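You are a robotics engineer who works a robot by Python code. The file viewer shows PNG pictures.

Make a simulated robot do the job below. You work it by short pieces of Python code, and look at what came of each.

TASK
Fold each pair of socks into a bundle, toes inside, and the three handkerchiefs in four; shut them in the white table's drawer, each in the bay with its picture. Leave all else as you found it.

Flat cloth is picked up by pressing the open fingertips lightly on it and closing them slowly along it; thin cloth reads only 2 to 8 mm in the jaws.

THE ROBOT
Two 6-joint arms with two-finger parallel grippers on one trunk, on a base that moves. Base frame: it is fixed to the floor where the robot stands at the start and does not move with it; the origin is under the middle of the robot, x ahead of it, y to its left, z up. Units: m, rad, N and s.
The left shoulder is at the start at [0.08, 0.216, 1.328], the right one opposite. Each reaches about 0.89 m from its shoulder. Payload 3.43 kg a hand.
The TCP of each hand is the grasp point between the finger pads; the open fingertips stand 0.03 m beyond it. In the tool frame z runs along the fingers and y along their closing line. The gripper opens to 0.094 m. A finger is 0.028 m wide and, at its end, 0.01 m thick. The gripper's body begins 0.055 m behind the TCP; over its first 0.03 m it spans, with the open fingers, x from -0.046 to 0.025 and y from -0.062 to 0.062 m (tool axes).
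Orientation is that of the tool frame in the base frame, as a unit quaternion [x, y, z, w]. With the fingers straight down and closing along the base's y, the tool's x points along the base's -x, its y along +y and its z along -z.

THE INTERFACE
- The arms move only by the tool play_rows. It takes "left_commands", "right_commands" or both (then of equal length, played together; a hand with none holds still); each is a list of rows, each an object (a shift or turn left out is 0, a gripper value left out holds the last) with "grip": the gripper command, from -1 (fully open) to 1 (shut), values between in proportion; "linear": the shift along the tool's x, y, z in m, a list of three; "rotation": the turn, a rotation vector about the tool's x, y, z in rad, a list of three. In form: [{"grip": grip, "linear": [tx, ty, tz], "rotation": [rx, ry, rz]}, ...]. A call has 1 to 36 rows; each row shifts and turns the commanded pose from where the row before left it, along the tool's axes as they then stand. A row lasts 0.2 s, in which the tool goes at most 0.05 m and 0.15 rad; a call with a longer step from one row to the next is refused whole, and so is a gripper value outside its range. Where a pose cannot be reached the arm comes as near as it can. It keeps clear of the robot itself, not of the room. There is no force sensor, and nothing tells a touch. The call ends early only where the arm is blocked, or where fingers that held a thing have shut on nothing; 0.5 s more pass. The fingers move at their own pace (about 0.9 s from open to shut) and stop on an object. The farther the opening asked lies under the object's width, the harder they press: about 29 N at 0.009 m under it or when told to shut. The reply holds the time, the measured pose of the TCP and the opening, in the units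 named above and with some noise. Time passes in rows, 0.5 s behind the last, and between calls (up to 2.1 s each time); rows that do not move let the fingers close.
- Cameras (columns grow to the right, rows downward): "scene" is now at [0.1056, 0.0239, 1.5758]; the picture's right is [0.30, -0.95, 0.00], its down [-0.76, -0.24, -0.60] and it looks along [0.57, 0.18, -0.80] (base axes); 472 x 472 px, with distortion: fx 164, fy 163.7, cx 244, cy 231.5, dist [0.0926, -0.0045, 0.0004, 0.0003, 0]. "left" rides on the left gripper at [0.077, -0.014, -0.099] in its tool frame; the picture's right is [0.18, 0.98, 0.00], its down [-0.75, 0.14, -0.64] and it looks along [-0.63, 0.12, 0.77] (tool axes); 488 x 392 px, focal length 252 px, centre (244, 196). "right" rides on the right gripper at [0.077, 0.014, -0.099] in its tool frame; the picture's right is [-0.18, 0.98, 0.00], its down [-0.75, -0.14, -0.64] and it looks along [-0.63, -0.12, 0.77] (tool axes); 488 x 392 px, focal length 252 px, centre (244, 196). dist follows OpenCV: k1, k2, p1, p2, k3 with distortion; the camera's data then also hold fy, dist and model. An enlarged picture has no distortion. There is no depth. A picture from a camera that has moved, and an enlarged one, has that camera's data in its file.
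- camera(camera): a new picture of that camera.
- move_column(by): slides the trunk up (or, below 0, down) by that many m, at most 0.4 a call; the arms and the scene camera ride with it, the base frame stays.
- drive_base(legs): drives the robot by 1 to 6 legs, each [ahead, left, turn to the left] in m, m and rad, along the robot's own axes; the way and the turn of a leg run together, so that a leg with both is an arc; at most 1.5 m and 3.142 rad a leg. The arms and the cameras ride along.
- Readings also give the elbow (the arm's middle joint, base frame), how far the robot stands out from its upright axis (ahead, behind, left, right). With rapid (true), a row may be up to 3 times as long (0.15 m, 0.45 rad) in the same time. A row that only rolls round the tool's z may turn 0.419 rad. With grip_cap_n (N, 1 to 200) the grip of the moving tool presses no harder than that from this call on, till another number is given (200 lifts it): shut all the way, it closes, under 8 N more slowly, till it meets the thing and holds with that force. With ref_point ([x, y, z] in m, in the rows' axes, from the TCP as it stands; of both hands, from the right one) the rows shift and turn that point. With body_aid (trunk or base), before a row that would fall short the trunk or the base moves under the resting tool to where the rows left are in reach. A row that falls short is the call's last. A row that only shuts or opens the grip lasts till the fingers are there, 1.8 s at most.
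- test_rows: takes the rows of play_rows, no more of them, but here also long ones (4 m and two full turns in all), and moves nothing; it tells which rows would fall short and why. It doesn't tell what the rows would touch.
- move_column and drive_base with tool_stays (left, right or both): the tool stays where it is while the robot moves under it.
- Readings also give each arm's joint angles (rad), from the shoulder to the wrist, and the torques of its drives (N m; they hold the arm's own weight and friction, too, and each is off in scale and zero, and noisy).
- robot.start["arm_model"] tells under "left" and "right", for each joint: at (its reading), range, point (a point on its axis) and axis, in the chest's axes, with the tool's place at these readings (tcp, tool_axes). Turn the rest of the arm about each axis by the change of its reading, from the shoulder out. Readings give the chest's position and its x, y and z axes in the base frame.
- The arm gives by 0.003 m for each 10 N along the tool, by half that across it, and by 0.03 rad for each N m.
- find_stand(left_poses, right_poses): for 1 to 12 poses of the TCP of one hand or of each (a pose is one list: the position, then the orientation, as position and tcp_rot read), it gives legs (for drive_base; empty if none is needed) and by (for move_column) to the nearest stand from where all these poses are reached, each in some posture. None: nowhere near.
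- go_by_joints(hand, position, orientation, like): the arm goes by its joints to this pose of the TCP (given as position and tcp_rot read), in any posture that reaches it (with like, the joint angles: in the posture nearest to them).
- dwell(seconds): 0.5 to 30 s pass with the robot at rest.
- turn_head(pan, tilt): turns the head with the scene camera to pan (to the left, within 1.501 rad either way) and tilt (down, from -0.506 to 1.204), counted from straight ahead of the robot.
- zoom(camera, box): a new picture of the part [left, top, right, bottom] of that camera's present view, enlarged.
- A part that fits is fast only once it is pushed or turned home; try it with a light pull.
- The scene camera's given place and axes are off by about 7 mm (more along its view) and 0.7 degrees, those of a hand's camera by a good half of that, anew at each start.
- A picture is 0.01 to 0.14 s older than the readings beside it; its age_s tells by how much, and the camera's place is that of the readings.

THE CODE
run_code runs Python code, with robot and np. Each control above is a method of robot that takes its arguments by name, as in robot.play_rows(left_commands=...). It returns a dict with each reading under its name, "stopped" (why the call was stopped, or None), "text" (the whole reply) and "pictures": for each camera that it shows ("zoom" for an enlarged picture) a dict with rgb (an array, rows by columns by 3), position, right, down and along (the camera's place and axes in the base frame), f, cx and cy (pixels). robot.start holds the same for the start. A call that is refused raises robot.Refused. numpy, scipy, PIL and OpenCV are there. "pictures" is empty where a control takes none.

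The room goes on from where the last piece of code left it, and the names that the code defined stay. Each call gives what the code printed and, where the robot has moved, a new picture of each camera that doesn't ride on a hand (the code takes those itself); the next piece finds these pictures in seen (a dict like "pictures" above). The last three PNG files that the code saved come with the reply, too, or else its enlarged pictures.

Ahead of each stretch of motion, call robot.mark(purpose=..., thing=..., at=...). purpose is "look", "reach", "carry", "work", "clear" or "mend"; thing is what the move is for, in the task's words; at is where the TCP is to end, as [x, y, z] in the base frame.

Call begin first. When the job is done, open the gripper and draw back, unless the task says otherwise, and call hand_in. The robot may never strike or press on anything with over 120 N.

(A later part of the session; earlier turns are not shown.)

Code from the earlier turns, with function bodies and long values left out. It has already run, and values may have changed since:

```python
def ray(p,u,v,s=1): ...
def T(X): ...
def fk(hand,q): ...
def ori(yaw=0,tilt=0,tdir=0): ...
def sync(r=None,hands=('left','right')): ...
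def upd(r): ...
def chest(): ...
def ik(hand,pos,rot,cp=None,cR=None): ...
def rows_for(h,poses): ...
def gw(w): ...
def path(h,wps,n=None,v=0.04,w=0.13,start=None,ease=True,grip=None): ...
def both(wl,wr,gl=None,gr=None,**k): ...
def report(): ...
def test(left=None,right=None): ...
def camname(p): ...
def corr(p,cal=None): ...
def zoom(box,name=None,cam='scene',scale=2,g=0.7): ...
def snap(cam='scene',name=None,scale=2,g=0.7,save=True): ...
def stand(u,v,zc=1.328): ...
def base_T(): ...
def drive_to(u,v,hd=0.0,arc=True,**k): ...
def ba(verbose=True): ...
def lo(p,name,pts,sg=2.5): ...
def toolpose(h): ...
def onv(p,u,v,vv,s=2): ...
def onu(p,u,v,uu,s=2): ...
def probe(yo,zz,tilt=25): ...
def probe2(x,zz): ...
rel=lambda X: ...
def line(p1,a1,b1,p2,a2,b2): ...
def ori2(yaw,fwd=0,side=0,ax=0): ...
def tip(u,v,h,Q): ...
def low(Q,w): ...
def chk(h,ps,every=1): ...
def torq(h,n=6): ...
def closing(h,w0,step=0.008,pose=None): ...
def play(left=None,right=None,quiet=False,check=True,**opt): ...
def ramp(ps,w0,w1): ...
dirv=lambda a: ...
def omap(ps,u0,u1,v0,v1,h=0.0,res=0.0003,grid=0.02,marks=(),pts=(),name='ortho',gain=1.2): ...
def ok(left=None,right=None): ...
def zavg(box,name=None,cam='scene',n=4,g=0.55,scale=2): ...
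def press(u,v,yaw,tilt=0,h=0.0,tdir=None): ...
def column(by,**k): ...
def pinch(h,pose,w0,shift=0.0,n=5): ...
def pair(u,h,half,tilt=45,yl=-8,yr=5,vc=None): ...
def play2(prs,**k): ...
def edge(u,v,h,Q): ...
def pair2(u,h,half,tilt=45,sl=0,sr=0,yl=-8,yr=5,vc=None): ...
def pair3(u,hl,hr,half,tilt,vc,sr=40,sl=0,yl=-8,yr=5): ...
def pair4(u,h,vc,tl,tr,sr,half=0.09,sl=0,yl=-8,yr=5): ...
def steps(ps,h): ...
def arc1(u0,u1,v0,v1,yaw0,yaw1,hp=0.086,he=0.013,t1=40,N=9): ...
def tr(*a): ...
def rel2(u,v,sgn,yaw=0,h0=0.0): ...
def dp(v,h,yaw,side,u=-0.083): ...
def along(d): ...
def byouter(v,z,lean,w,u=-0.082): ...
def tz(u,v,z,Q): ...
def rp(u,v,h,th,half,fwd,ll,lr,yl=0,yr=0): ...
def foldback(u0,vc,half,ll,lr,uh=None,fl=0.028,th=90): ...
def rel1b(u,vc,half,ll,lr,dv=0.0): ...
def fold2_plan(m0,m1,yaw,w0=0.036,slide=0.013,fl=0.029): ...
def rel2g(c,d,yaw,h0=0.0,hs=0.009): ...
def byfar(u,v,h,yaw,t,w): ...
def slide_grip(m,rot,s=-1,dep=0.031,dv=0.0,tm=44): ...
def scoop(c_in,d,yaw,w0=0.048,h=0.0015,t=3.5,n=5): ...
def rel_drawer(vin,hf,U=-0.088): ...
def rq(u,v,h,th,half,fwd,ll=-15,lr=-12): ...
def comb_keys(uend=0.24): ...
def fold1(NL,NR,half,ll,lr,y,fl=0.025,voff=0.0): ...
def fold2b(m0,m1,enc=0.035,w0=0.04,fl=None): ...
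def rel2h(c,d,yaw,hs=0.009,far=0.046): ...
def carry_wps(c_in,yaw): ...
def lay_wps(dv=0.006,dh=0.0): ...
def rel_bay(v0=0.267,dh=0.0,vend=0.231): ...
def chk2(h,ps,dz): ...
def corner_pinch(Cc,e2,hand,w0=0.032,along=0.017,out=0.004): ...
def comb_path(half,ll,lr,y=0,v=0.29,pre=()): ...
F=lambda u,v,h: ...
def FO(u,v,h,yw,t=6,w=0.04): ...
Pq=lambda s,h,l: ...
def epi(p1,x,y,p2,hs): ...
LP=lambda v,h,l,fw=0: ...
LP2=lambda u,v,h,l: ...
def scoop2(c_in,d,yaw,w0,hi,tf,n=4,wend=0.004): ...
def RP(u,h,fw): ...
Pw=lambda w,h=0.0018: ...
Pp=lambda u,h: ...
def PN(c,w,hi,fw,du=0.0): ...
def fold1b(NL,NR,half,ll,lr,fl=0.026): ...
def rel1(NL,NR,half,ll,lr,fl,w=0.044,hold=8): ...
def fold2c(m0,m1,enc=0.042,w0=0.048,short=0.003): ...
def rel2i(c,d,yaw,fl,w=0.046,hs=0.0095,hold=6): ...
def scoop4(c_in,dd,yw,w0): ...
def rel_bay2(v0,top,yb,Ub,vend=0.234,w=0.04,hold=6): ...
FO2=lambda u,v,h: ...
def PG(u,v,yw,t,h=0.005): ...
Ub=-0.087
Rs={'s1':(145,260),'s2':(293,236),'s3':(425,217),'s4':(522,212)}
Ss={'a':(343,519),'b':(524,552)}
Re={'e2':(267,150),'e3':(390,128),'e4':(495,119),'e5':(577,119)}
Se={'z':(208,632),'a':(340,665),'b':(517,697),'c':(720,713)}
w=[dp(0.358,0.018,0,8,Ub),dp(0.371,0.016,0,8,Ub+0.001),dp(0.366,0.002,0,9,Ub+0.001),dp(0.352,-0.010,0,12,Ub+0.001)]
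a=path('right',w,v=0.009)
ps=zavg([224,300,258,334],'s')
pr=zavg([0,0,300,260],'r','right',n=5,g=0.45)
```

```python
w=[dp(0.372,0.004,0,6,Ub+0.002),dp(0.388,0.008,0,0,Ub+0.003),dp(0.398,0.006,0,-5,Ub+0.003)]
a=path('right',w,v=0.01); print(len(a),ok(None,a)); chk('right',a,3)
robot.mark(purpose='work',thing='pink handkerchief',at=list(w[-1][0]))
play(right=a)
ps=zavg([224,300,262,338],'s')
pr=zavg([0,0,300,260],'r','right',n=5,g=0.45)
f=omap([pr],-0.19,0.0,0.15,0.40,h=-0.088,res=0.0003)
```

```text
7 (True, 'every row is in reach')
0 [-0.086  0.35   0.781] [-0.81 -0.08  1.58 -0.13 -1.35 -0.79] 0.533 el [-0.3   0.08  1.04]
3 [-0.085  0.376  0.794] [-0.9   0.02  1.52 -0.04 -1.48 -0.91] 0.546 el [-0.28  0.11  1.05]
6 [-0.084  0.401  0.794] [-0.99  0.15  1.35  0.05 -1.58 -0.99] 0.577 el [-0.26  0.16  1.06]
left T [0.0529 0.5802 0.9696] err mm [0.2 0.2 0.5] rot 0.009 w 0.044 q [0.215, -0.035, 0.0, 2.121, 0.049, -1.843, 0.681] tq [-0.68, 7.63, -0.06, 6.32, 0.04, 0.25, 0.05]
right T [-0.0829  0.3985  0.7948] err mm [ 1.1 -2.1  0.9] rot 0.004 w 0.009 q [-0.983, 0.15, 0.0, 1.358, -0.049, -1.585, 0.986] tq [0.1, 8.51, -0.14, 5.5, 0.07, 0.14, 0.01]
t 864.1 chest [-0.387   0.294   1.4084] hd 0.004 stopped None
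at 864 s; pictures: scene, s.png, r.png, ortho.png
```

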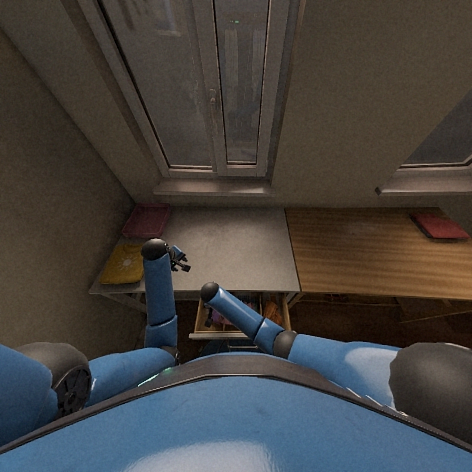

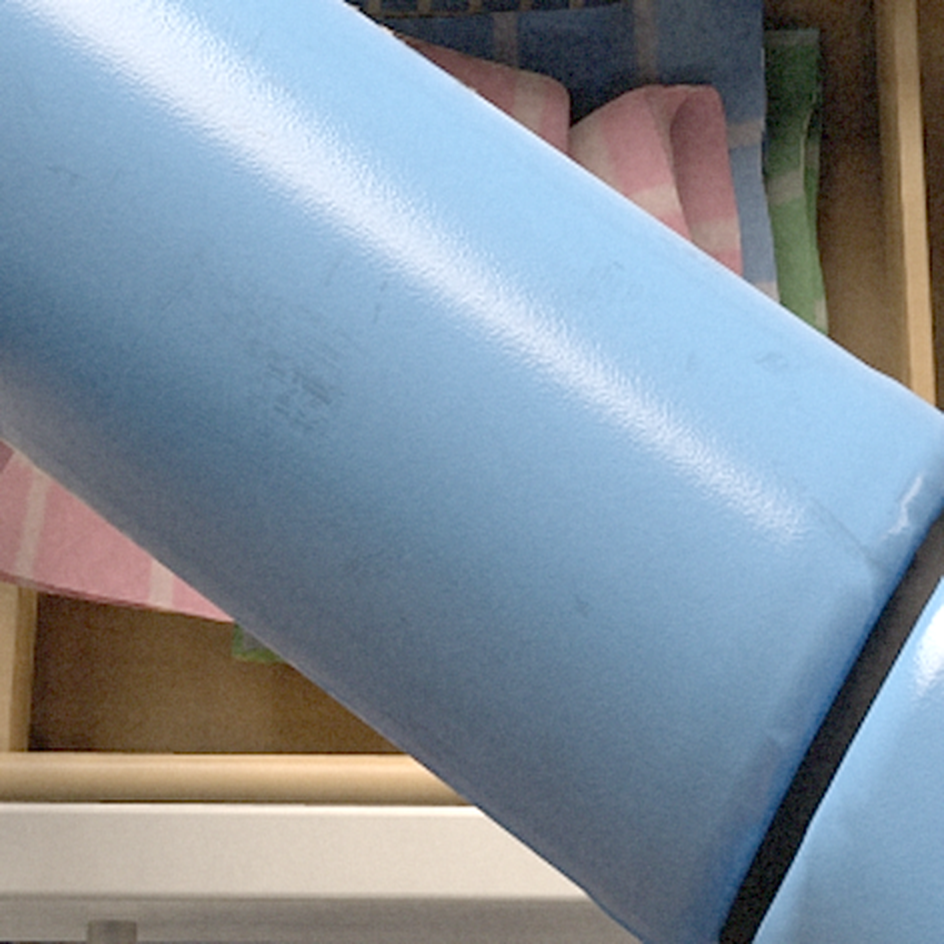

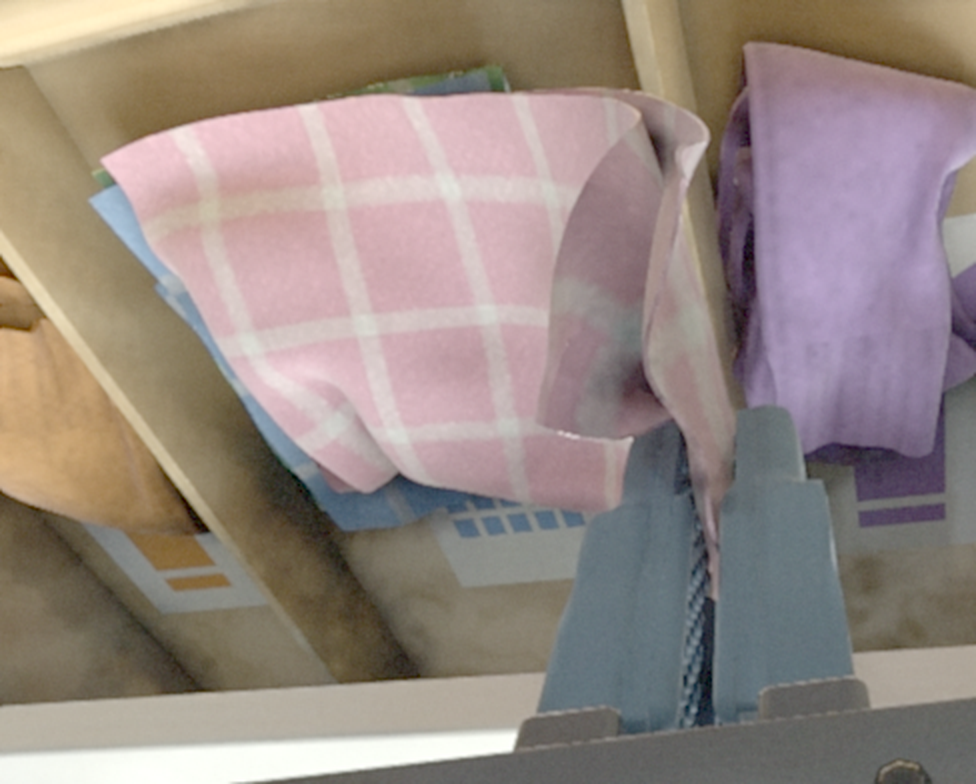

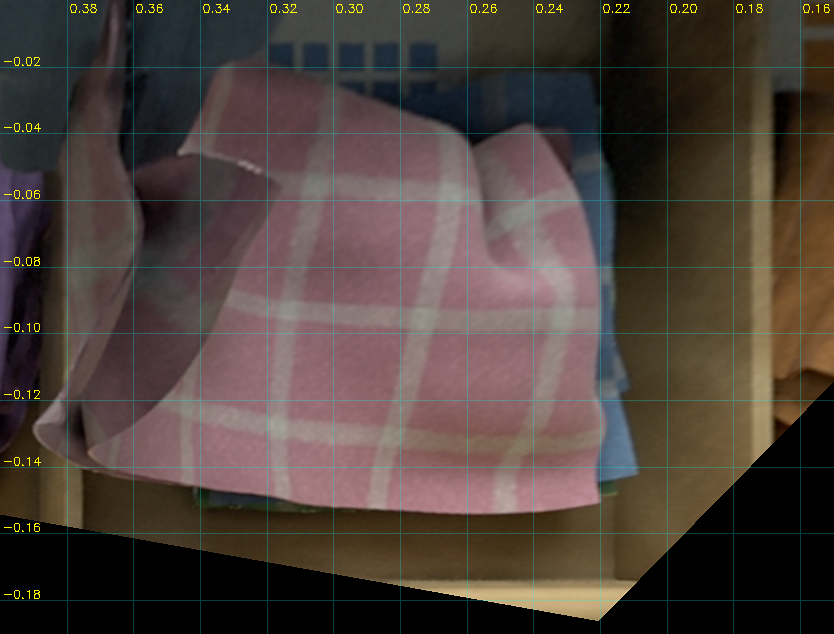

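```python
w=[dp(0.385,-0.012,-1,1,-0.084),dp(0.36,-0.017,-2,9,-0.085),dp(0.335,-0.02,-3,17,-0.087),dp(0.31,-0.033,-4,25,-0.089),dp(0.29,-0.052,-5,31,-0.091),dp(0.279,-0.066,-5,33,-0.092)]
a=path('right',w,v=0.018); print(len(a),ok(None,a))
p,Q=w[-1]; print('body',[T(p+Q.apply([xx,yy,-0.055])).round(3) for xx in (-0.046,0.025) for yy in (-0.062,0.062)],'cam',T(p+Q.apply([0.077,0.014,-0.099])).round(3))
robot.mark(purpose='work',thing='pink handkerchief',at=list(w[-1][0]))
play(right=a)
ps=zavg([224,290,268,334],'s')
pr=zavg([0,0,488,392],'r','right',n=5,g=0.45)
prz=zavg([60,0,300,190],'r2','right',n=6,g=0.45)
```

```text
11 (True, 'every row is in reach')
body [array([-0.055,  0.177,  0.73 ]), array([-0.046,  0.281,  0.797]), array([-0.125,  0.183,  0.73 ]), array([-0.116,  0.287,  0.797])] cam [-0.174  0.227  0.808]
left T [0.0529 0.5801 0.9697] err mm [0.2 0.1 0.6] rot 0.009 w 0.044 q [0.215, -0.035, 0.0, 2.121, 0.049, -1.843, 0.681] tq [-0.87, 7.61, -0.05, 6.38, 0.0, 0.24, 0.06]
right T [-0.0922  0.2604  0.7179] err mm [ 1.3 -2.3  0.7] rot 0.010 w 0.009 q [-0.335, -0.274, 0.0, 1.44, 0.623, -0.995, 0.127] tq [-0.02, 1.96, -0.2, 4.61, 0.44, 0.22, 0.06]
t 867.0 chest [-0.387   0.2938  1.4085] hd 0.004 stopped None
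at 867 s; pictures: scene, s.png, r.png, r2.png
```

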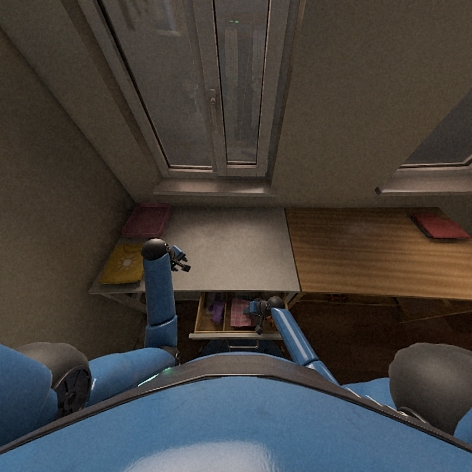

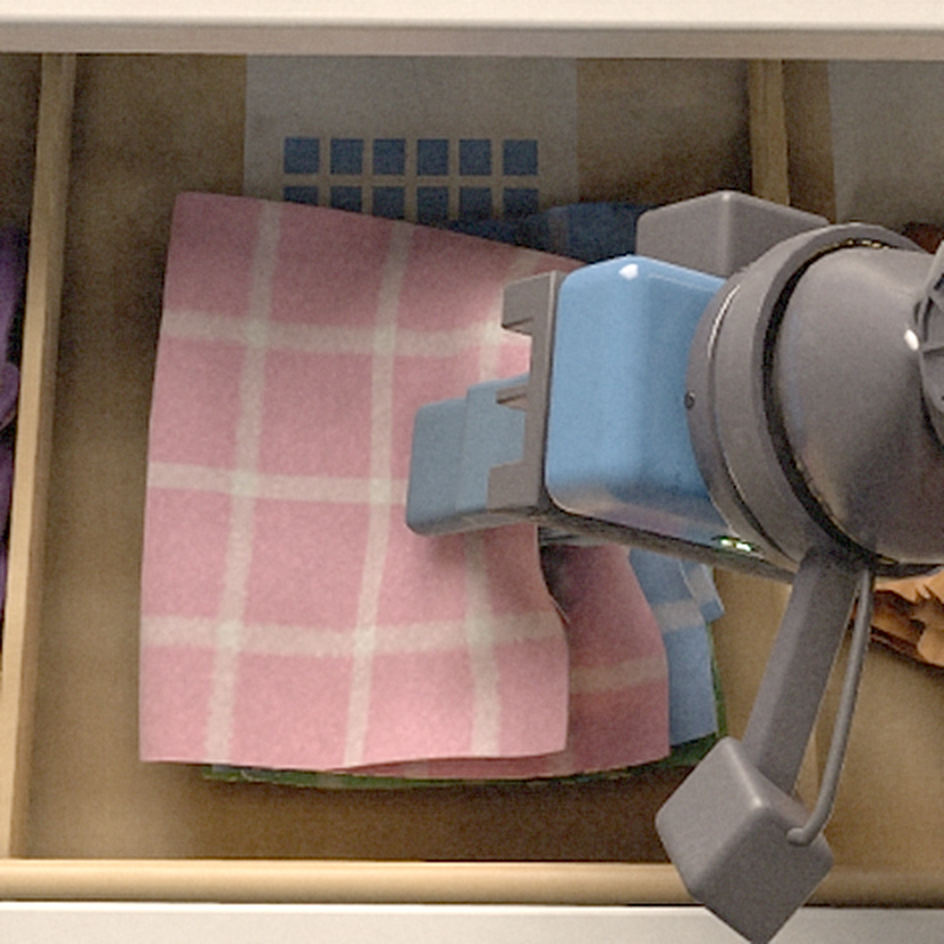

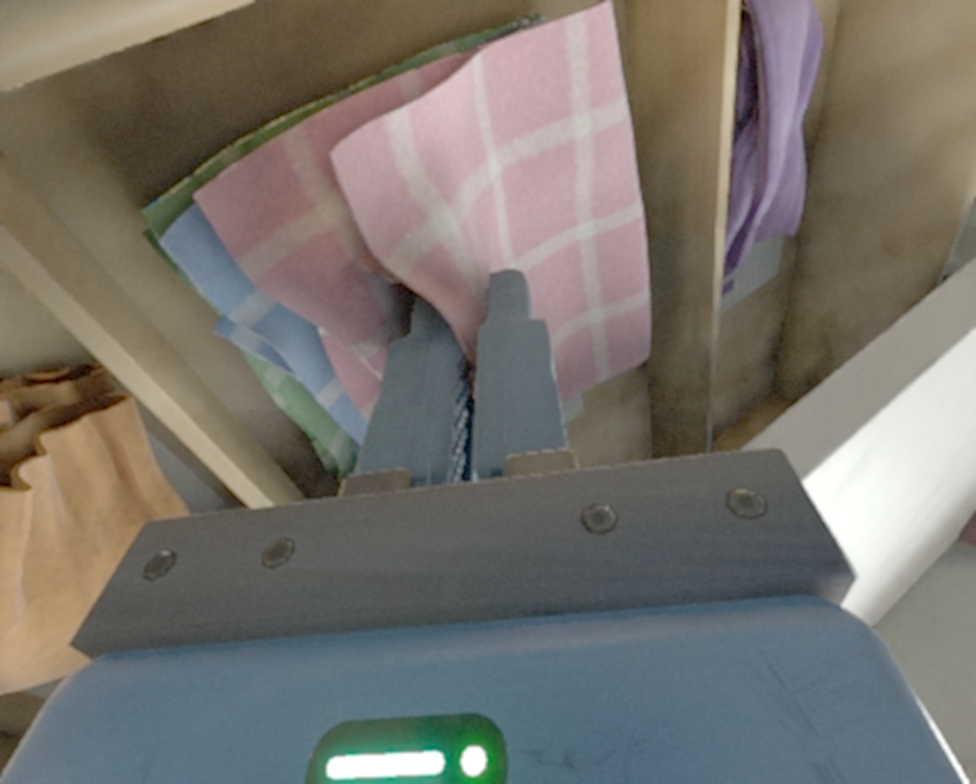

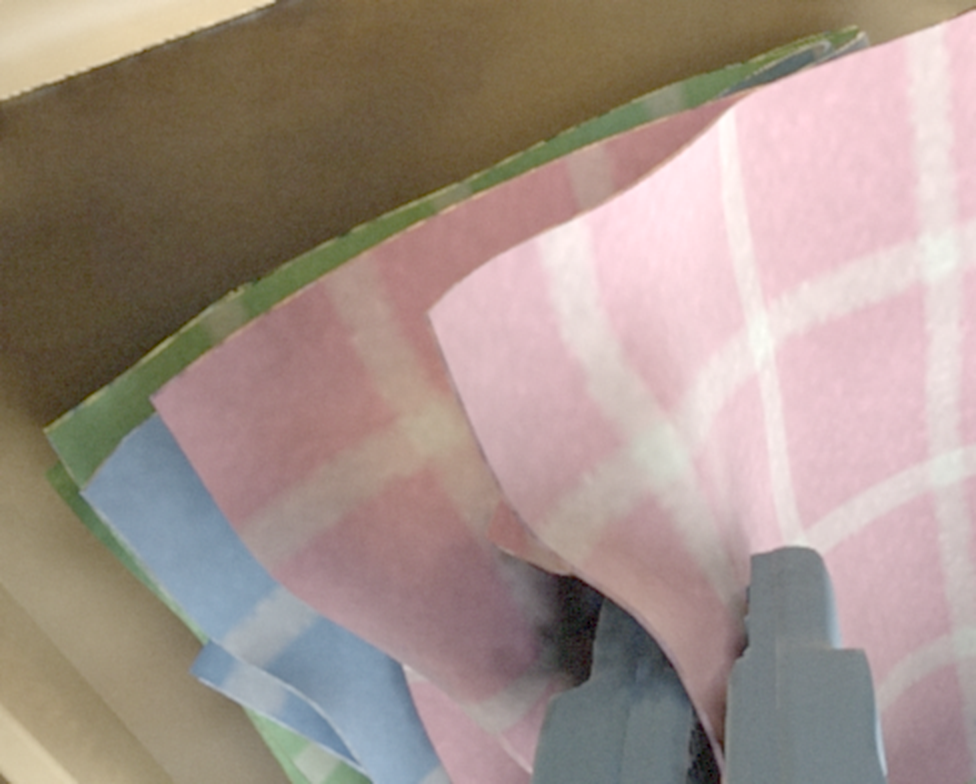

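```python
pz=zavg([242,306,262,326],'s2',n=6)
print('A',tr((pr,194,195),(ps,669,752)),'C',tr((pr,331,154),(ps,566,749)))
f=omap([pr],-0.18,-0.02,0.19,0.37,h=-0.089,res=0.0002)
prz=zavg([140,100,240,200],'r2','right',n=8,g=0.4)
```

```text
A (array([-0.15 ,  0.226,  0.687]), 0.0002) C (array([-0.152,  0.251,  0.708]), 0.0004)
at 867 s; pictures: s2.png, ortho.png, r2.png
```

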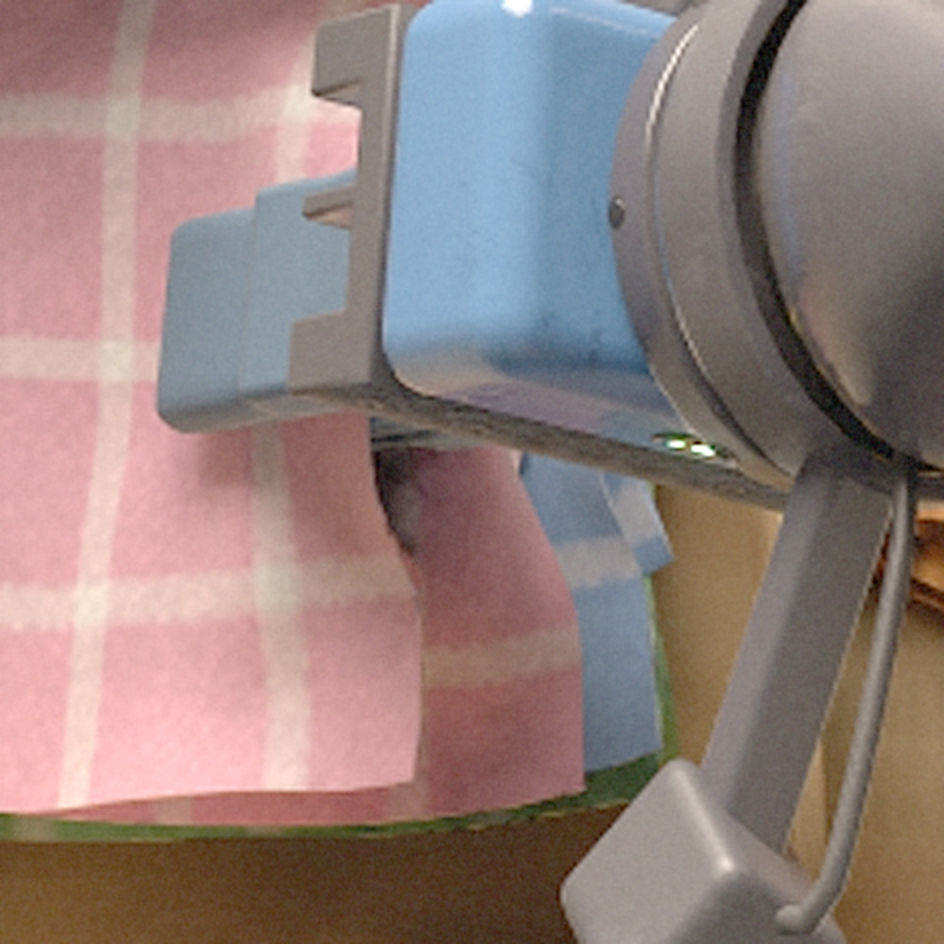

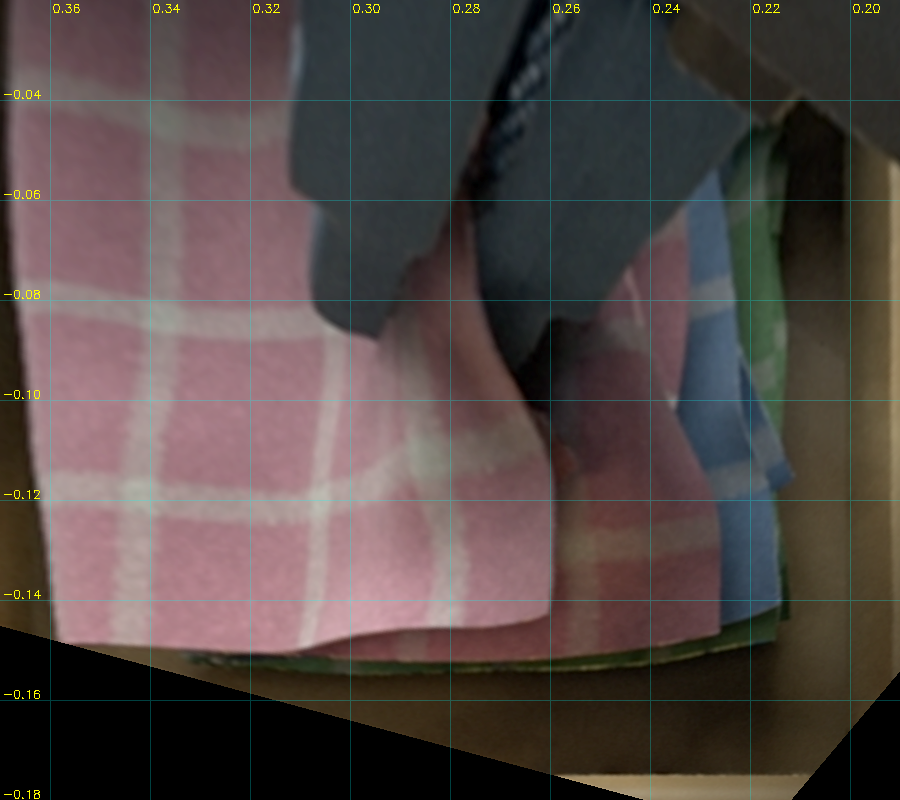

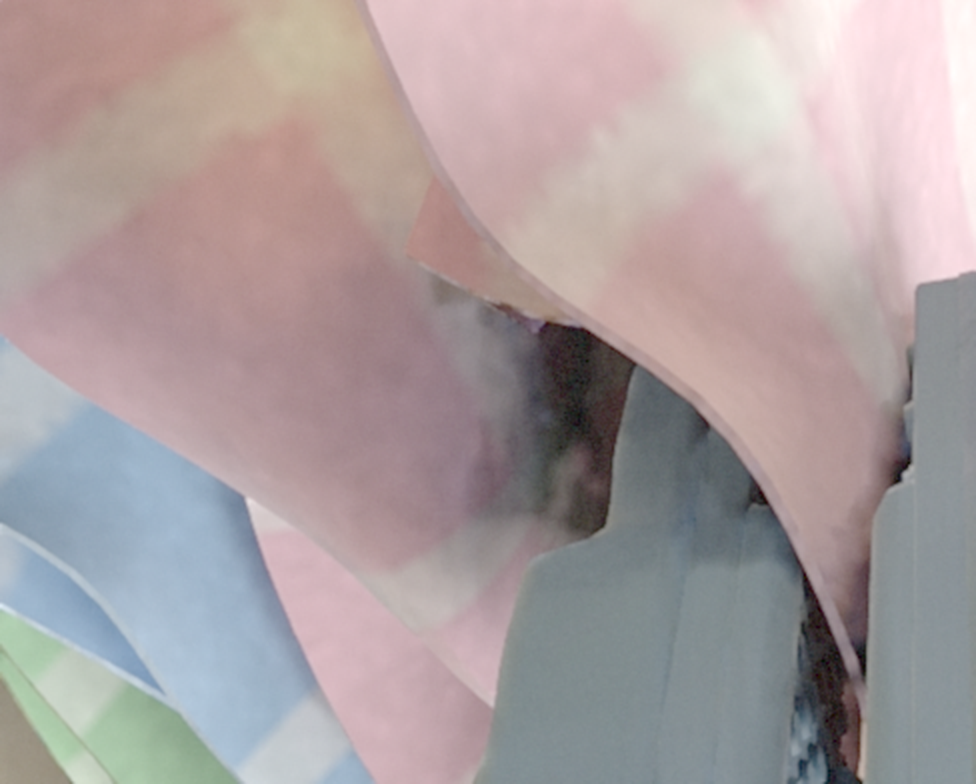

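```python
w=[dp(0.274,-0.057,-6,33,-0.103),dp(0.269,-0.061,-6,32,-0.108),dp(0.267,-0.070,-5,29,-0.100),dp(0.267,-0.076,-4,26,-0.089)]
a=path('right',w,v=0.007); print(len(a),ok(None,a))
robot.mark(purpose='work',thing='pink handkerchief',at=list(w[-1][0]))
play(right=a)
ps=zavg([224,290,268,334],'s')
pr=zavg([0,0,488,392],'r','right',n=5,g=0.45)
prz=zavg([80,0,300,190],'r2','right',n=6,g=0.45)
```

```text
8 (True, 'every row is in reach')
left T [0.053  0.58   0.9697] err mm [0.3 0.  0.6] rot 0.009 w 0.044 q [0.215, -0.035, 0.0, 2.121, 0.049, -1.843, 0.681] tq [-0.81, 7.67, -0.1, 6.37, 0.02, 0.24, 0.05]
right T [-0.0882  0.2512  0.7099] err mm [ 1.7 -2.6  0.9] rot 0.002 w 0.009 q [-0.37, -0.248, 0.0, 1.433, 0.478, -1.03, 0.227] tq [0.01, 2.21, -0.2, 4.59, 0.5, 0.33, 0.04]
t 869.1 chest [-0.3869  0.2938  1.4084] hd 0.004 stopped None
at 869 s; pictures: scene, s.png, r.png, r2.png
```

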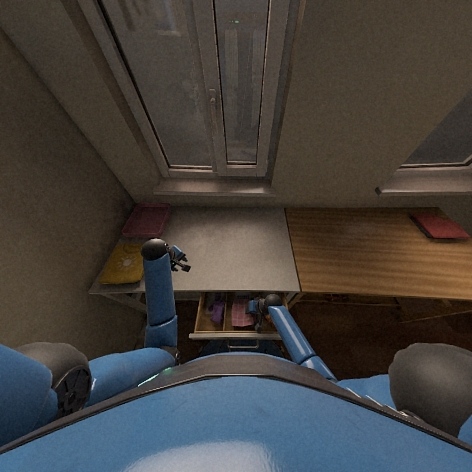

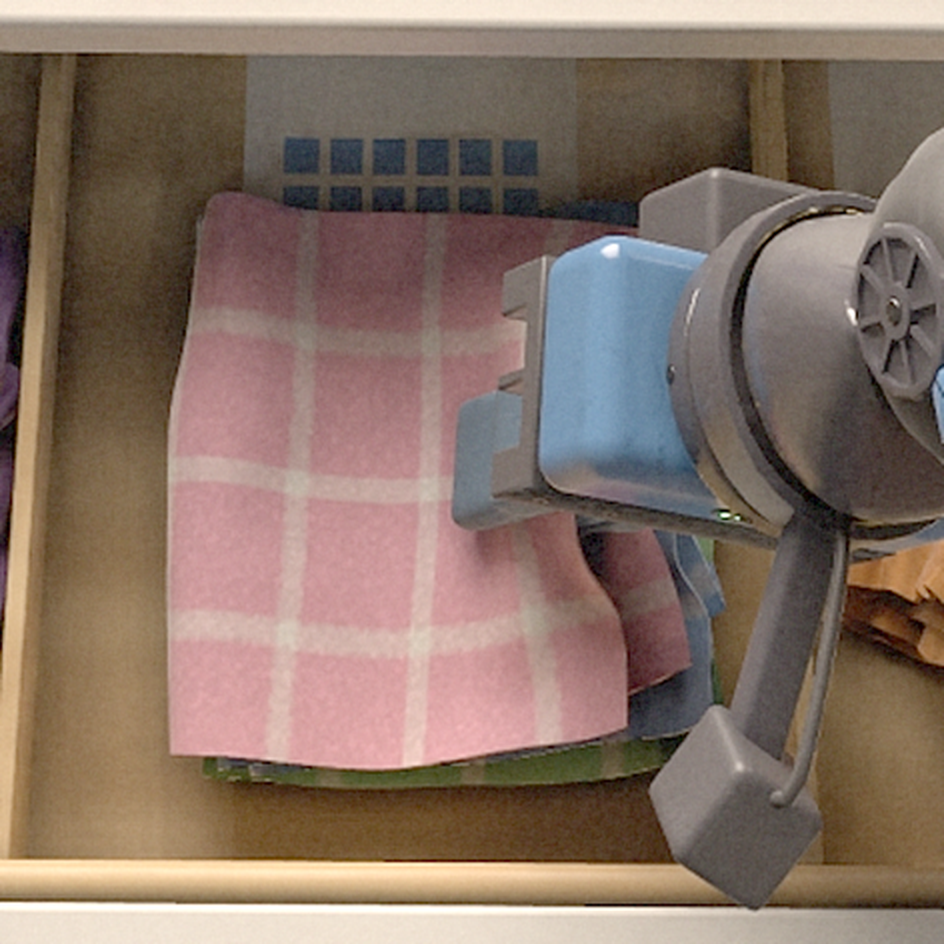

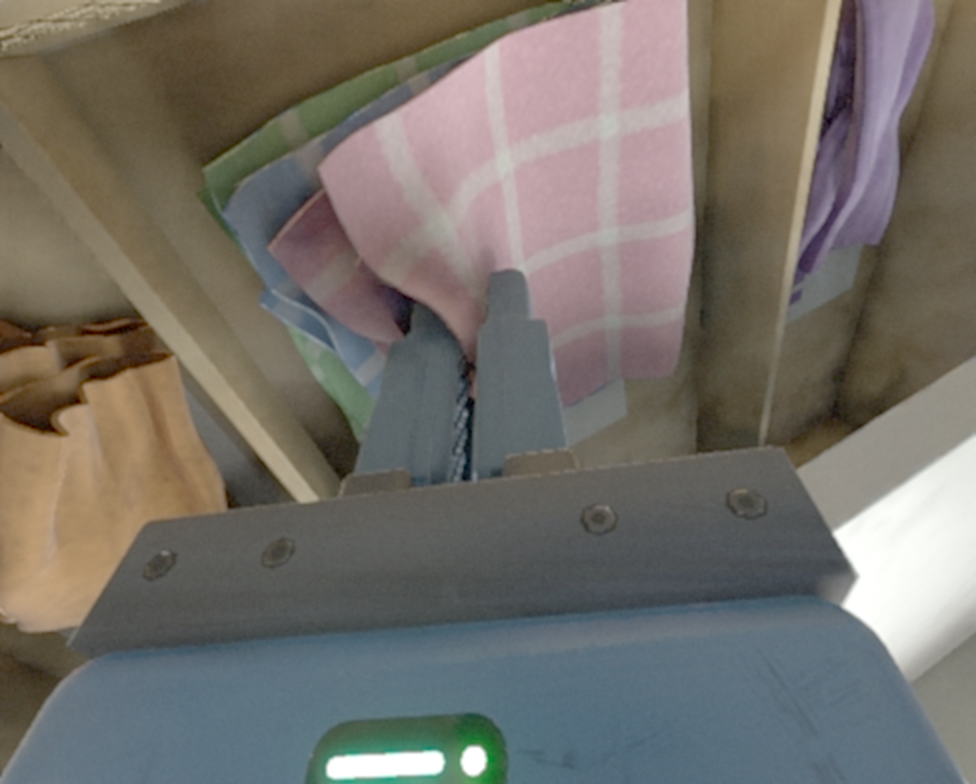

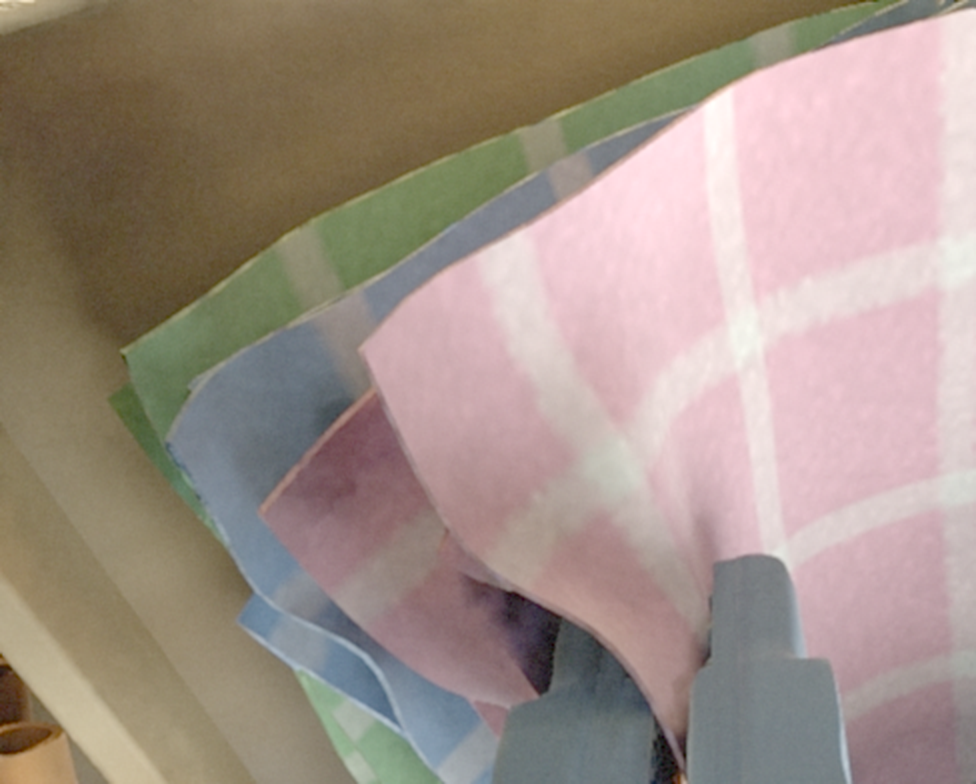

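```python
wU=[dp(0.28,-0.05,-3,26,-0.089),dp(0.31,-0.005,-1,23,-0.088),dp(0.33,0.06,0,20,Ub),dp(0.36,0.128,0,20,Ub),dp(0.42,0.152,0,20,Ub)]
aU=path('right',wU,v=0.022); print(len(aU),ok(None,aU)); chk('right',aU,3)
wD=[dp(0.415,0.13,0,19,Ub),dp(0.392,0.11,0,18,Ub),dp(0.36,0.10,0,17,Ub),dp(0.32,0.09,0,16,Ub),dp(0.274,0.065,0,15,Ub),dp(0.24,0.036,0,14,Ub),dp(0.21,0.018,0,14,Ub),dp(0.18,0.012,0,14,Ub)]
wF=[dp(0.19,-0.010,0,8,Ub),dp(0.21,-0.017,0,0,Ub),dp(0.235,-0.02,0,-10,Ub),dp(0.26,-0.035,0,-19,Ub),dp(0.28,-0.055,0,-26,Ub),dp(0.29,-0.075,0,-30,Ub)]
b=path('right',wD+wF,v=0.025,start=wU[-1]); print(len(b),ok(None,aU[::2]+b)); chk('right',b,3)
```

```text
15 (True, 'every row is in reach')
0 [-0.09   0.258  0.718] [-0.4  -0.26  1.47 -0.47 -1.05 -0.26] 0.555 el [-0.36  0.06  1.05]
3 [-0.088  0.293  0.771] [-0.55 -0.25  1.65 -0.37 -1.19 -0.47] 0.516 el [-0.35  0.05  1.05]
6 [-0.087  0.314  0.829] [-0.64 -0.23  1.83 -0.29 -1.39 -0.62] 0.474 el [-0.34  0.05  1.05]
9 [-0.087  0.336  0.892] [-0.7  -0.18  1.99 -0.26 -1.58 -0.74] 0.434 el [-0.33  0.06  1.05]
12 [-0.087  0.376  0.93 ] [-0.8  -0.09  2.02 -0.24 -1.67 -0.86] 0.426 el [-0.3   0.08  1.04]
14 [-0.087  0.41   0.938] [-0.87 -0.01  1.97 -0.22 -1.68 -0.93] 0.439 el [-0.29  0.1   1.05]
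20 (True, 'every row is in reach')
0 [-0.087  0.408  0.925] [-0.87 -0.02  1.94 -0.22 -1.65 -0.92] 0.447 el [-0.29  0.1   1.05]
3 [-0.087  0.351  0.887] [-0.77 -0.13  1.94 -0.21 -1.6  -0.8 ] 0.446 el [-0.31  0.07  1.04]
6 [-0.087  0.283  0.863] [-0.6  -0.25  1.98 -0.22 -1.57 -0.62] 0.438 el [-0.35  0.05  1.05]
9 [-0.087  0.225  0.818] [-0.41 -0.32  1.89 -0.22 -1.48 -0.41] 0.459 el [-0.38  0.05  1.05]
12 [-0.087  0.18   0.784] [-0.29 -0.33  1.81 -0.17 -1.42 -0.27] 0.48 el [-0.39  0.05  1.05]
15 [-0.087  0.244  0.767] [-0.75 -0.13  1.58  0.14 -1.58 -0.76] 0.533 el [-0.31  0.07  1.04]
18 [-0.087  0.3    0.72 ] [-0.96  0.2   0.96  0.27 -1.58 -1.02] 0.637 el [-0.24  0.17  1.06]
19 [-0.087  0.305  0.709] [-0.98  0.27  0.81  0.28 -1.53 -1.06] 0.655 el [-0.23  0.19  1.07]
at 869 s; pictures: scene
```

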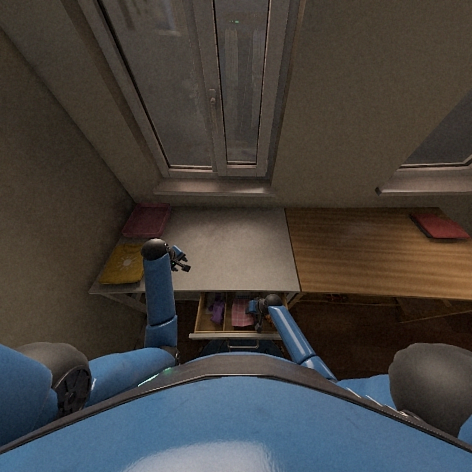

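```python
robot.mark(purpose='mend',thing='pink handkerchief',at=list(wU[-1][0]))
play(right=aU)
ps=zavg([200,280,270,340],'s')
pr=zavg([0,0,488,392],'r','right',n=5,g=0.45)
prz=zavg([100,10,300,190],'r2','right',n=6,g=0.45)
```

```text
left T [0.053  0.58   0.9698] err mm [ 0.2 -0.   0.7] rot 0.009 w 0.044 q [0.215, -0.035, 0.0, 2.121, 0.049, -1.843, 0.681] tq [-0.77, 7.69, -0.15, 6.38, 0.02, 0.24, 0.06]
right T [-0.0866  0.4079  0.9391] err mm [ 0.4 -1.8  0.9] rot 0.006 w 0.009 q [-0.867, -0.014, 0.0, 1.974, 0.22, -1.688, 0.93] tq [0.33, 6.67, -0.32, 5.92, 0.36, 0.53, 0.01]
t 872.7 chest [-0.3871  0.2936  1.4084] hd 0.004 stopped None
at 873 s; pictures: scene, s.png, r.png, r2.png
```

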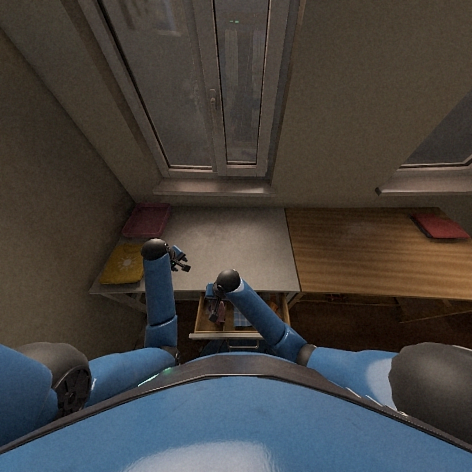

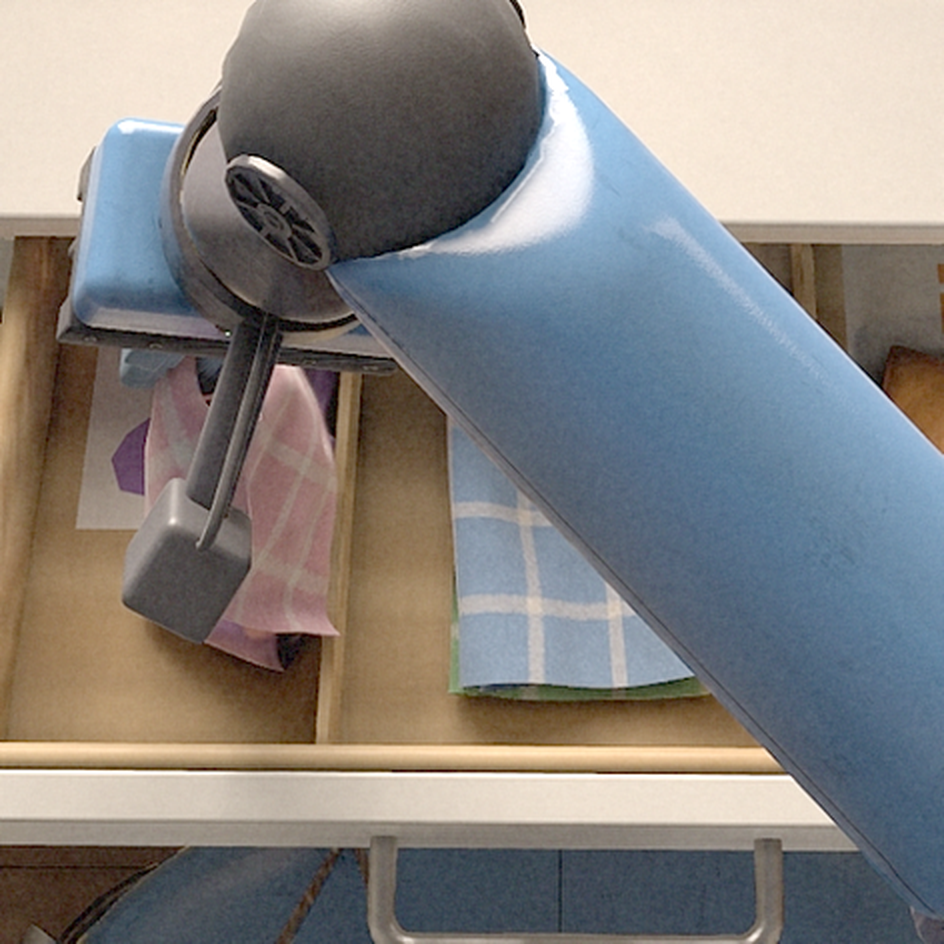

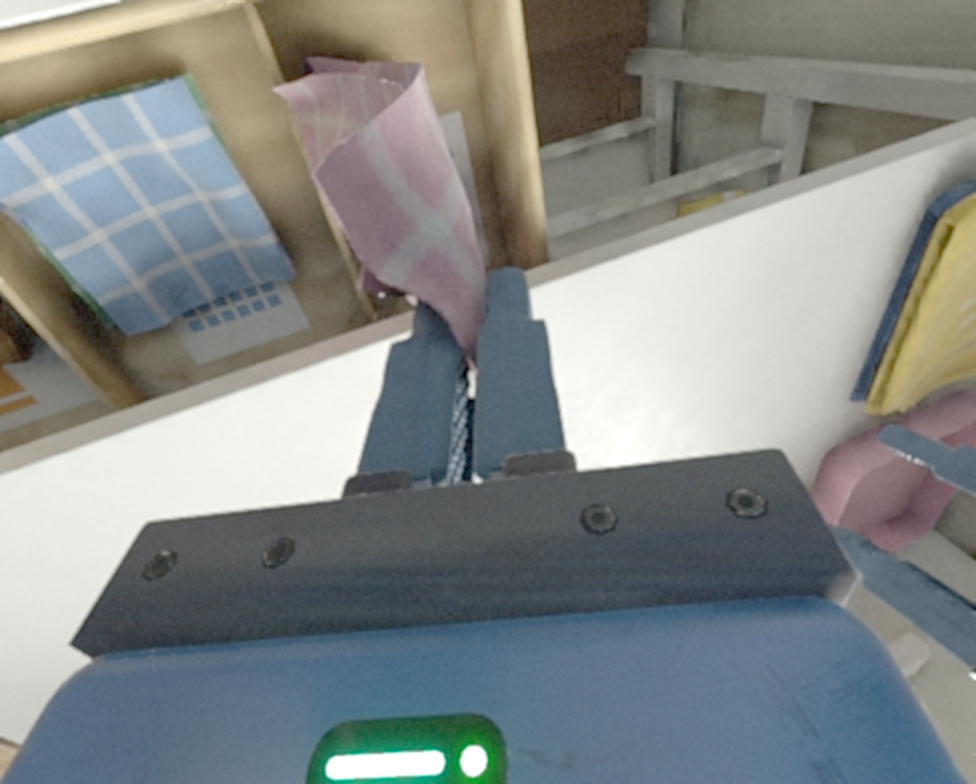

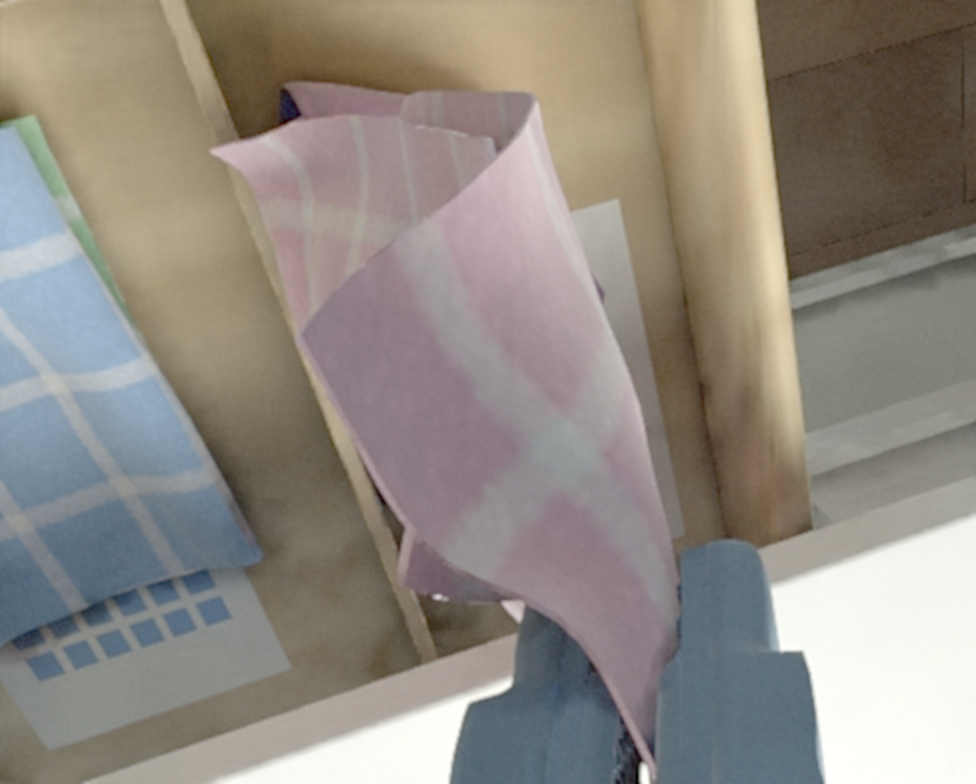

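```python
wD=[dp(0.448,0.146,0,20,Ub),dp(0.44,0.128,0,19,Ub),dp(0.405,0.11,0,18,Ub),dp(0.36,0.098,0,17,Ub),dp(0.32,0.086,0,16,Ub),dp(0.274,0.062,0,15,Ub),dp(0.24,0.036,0,14,Ub),dp(0.21,0.018,0,14,Ub),dp(0.185,0.012,0,14,Ub)]
a=path('right',wD,v=0.014); print(len(a),ok(None,a))
robot.mark(purpose='work',thing='pink handkerchief',at=list(wD[-1][0]))
play(right=a)
ps=zavg([218,285,278,345],'s')
ps=zavg([222,288,268,334],'s')
pr=zavg([0,0,488,392],'r','right',n=5,g=0.45)
```

```text
25 (True, 'every row is in reach')
left T [0.053  0.58   0.9697] err mm [0.3 0.  0.6] rot 0.009 w 0.044 q [0.215, -0.035, 0.0, 2.121, 0.049, -1.843, 0.681] tq [-0.92, 7.79, -0.11, 6.41, 0.0, 0.24, 0.07]
right T [-0.0862  0.1755  0.7997] err mm [ 0.8 -2.2  0.6] rot 0.004 w 0.009 q [-0.208, -0.351, 0.0, 1.859, 0.241, -1.457, 0.188] tq [-0.01, 0.78, -0.03, 5.94, 0.18, 0.24, 0.01]
t 878.9 chest [-0.3869  0.2937  1.4084] hd 0.004 stopped None
at 879 s; pictures: scene, s.png, r.png
```

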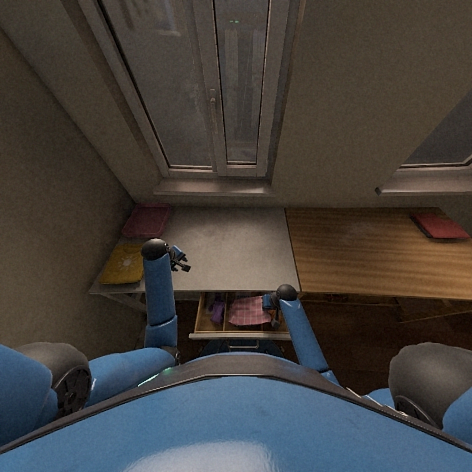

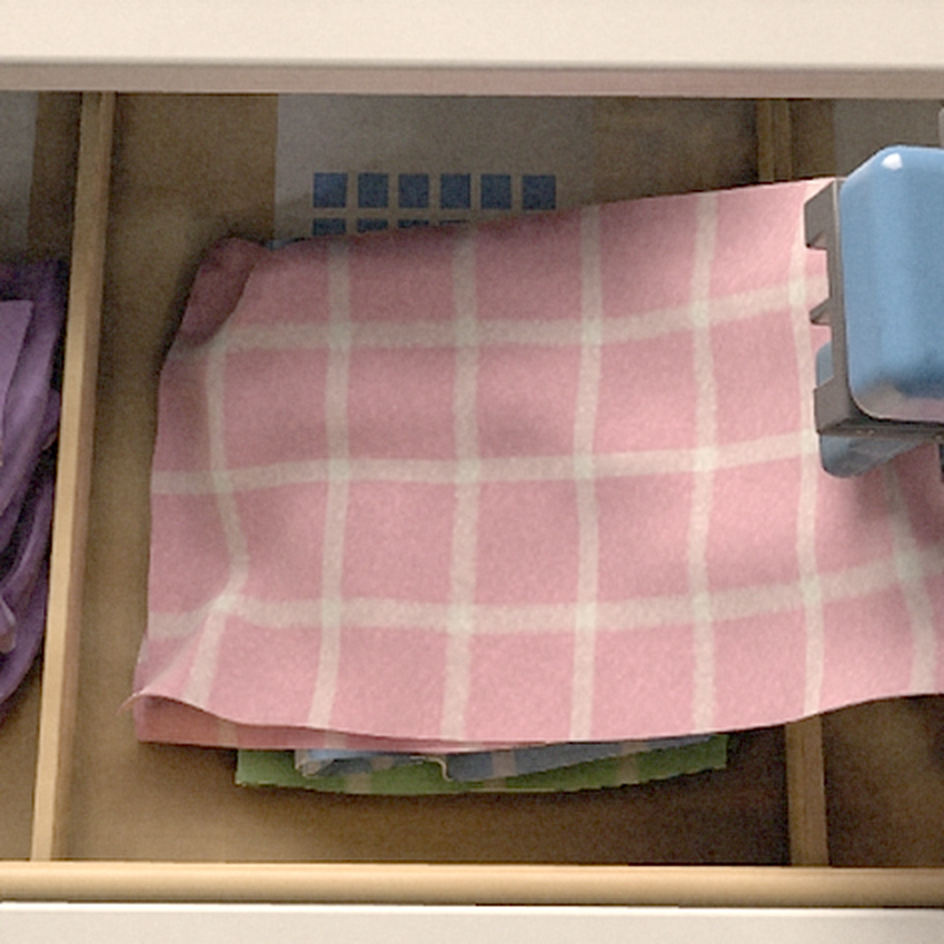

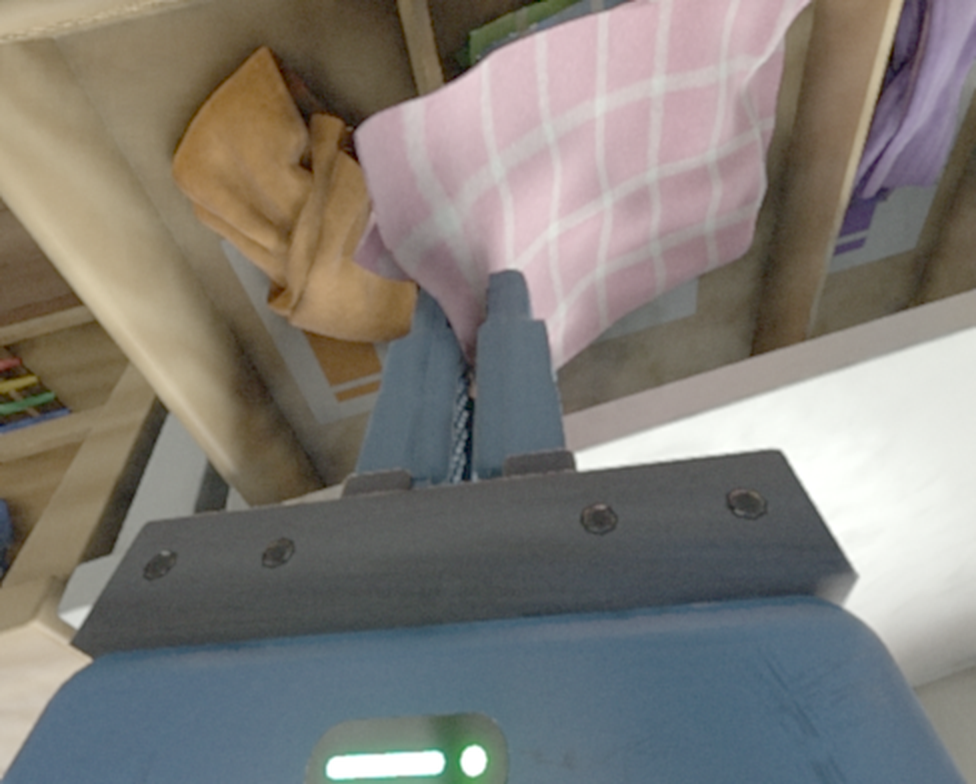

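```python
pz=zavg([226,314,246,334],'s2',n=8)
pz2=zavg([226,292,246,312],'s3',n=8)
f=omap([ps],-0.19,0.0,0.17,0.40,h=-0.09,res=0.00025)
```

```text
at 879 s; pictures: s2.png, s3.png, ortho.png
```

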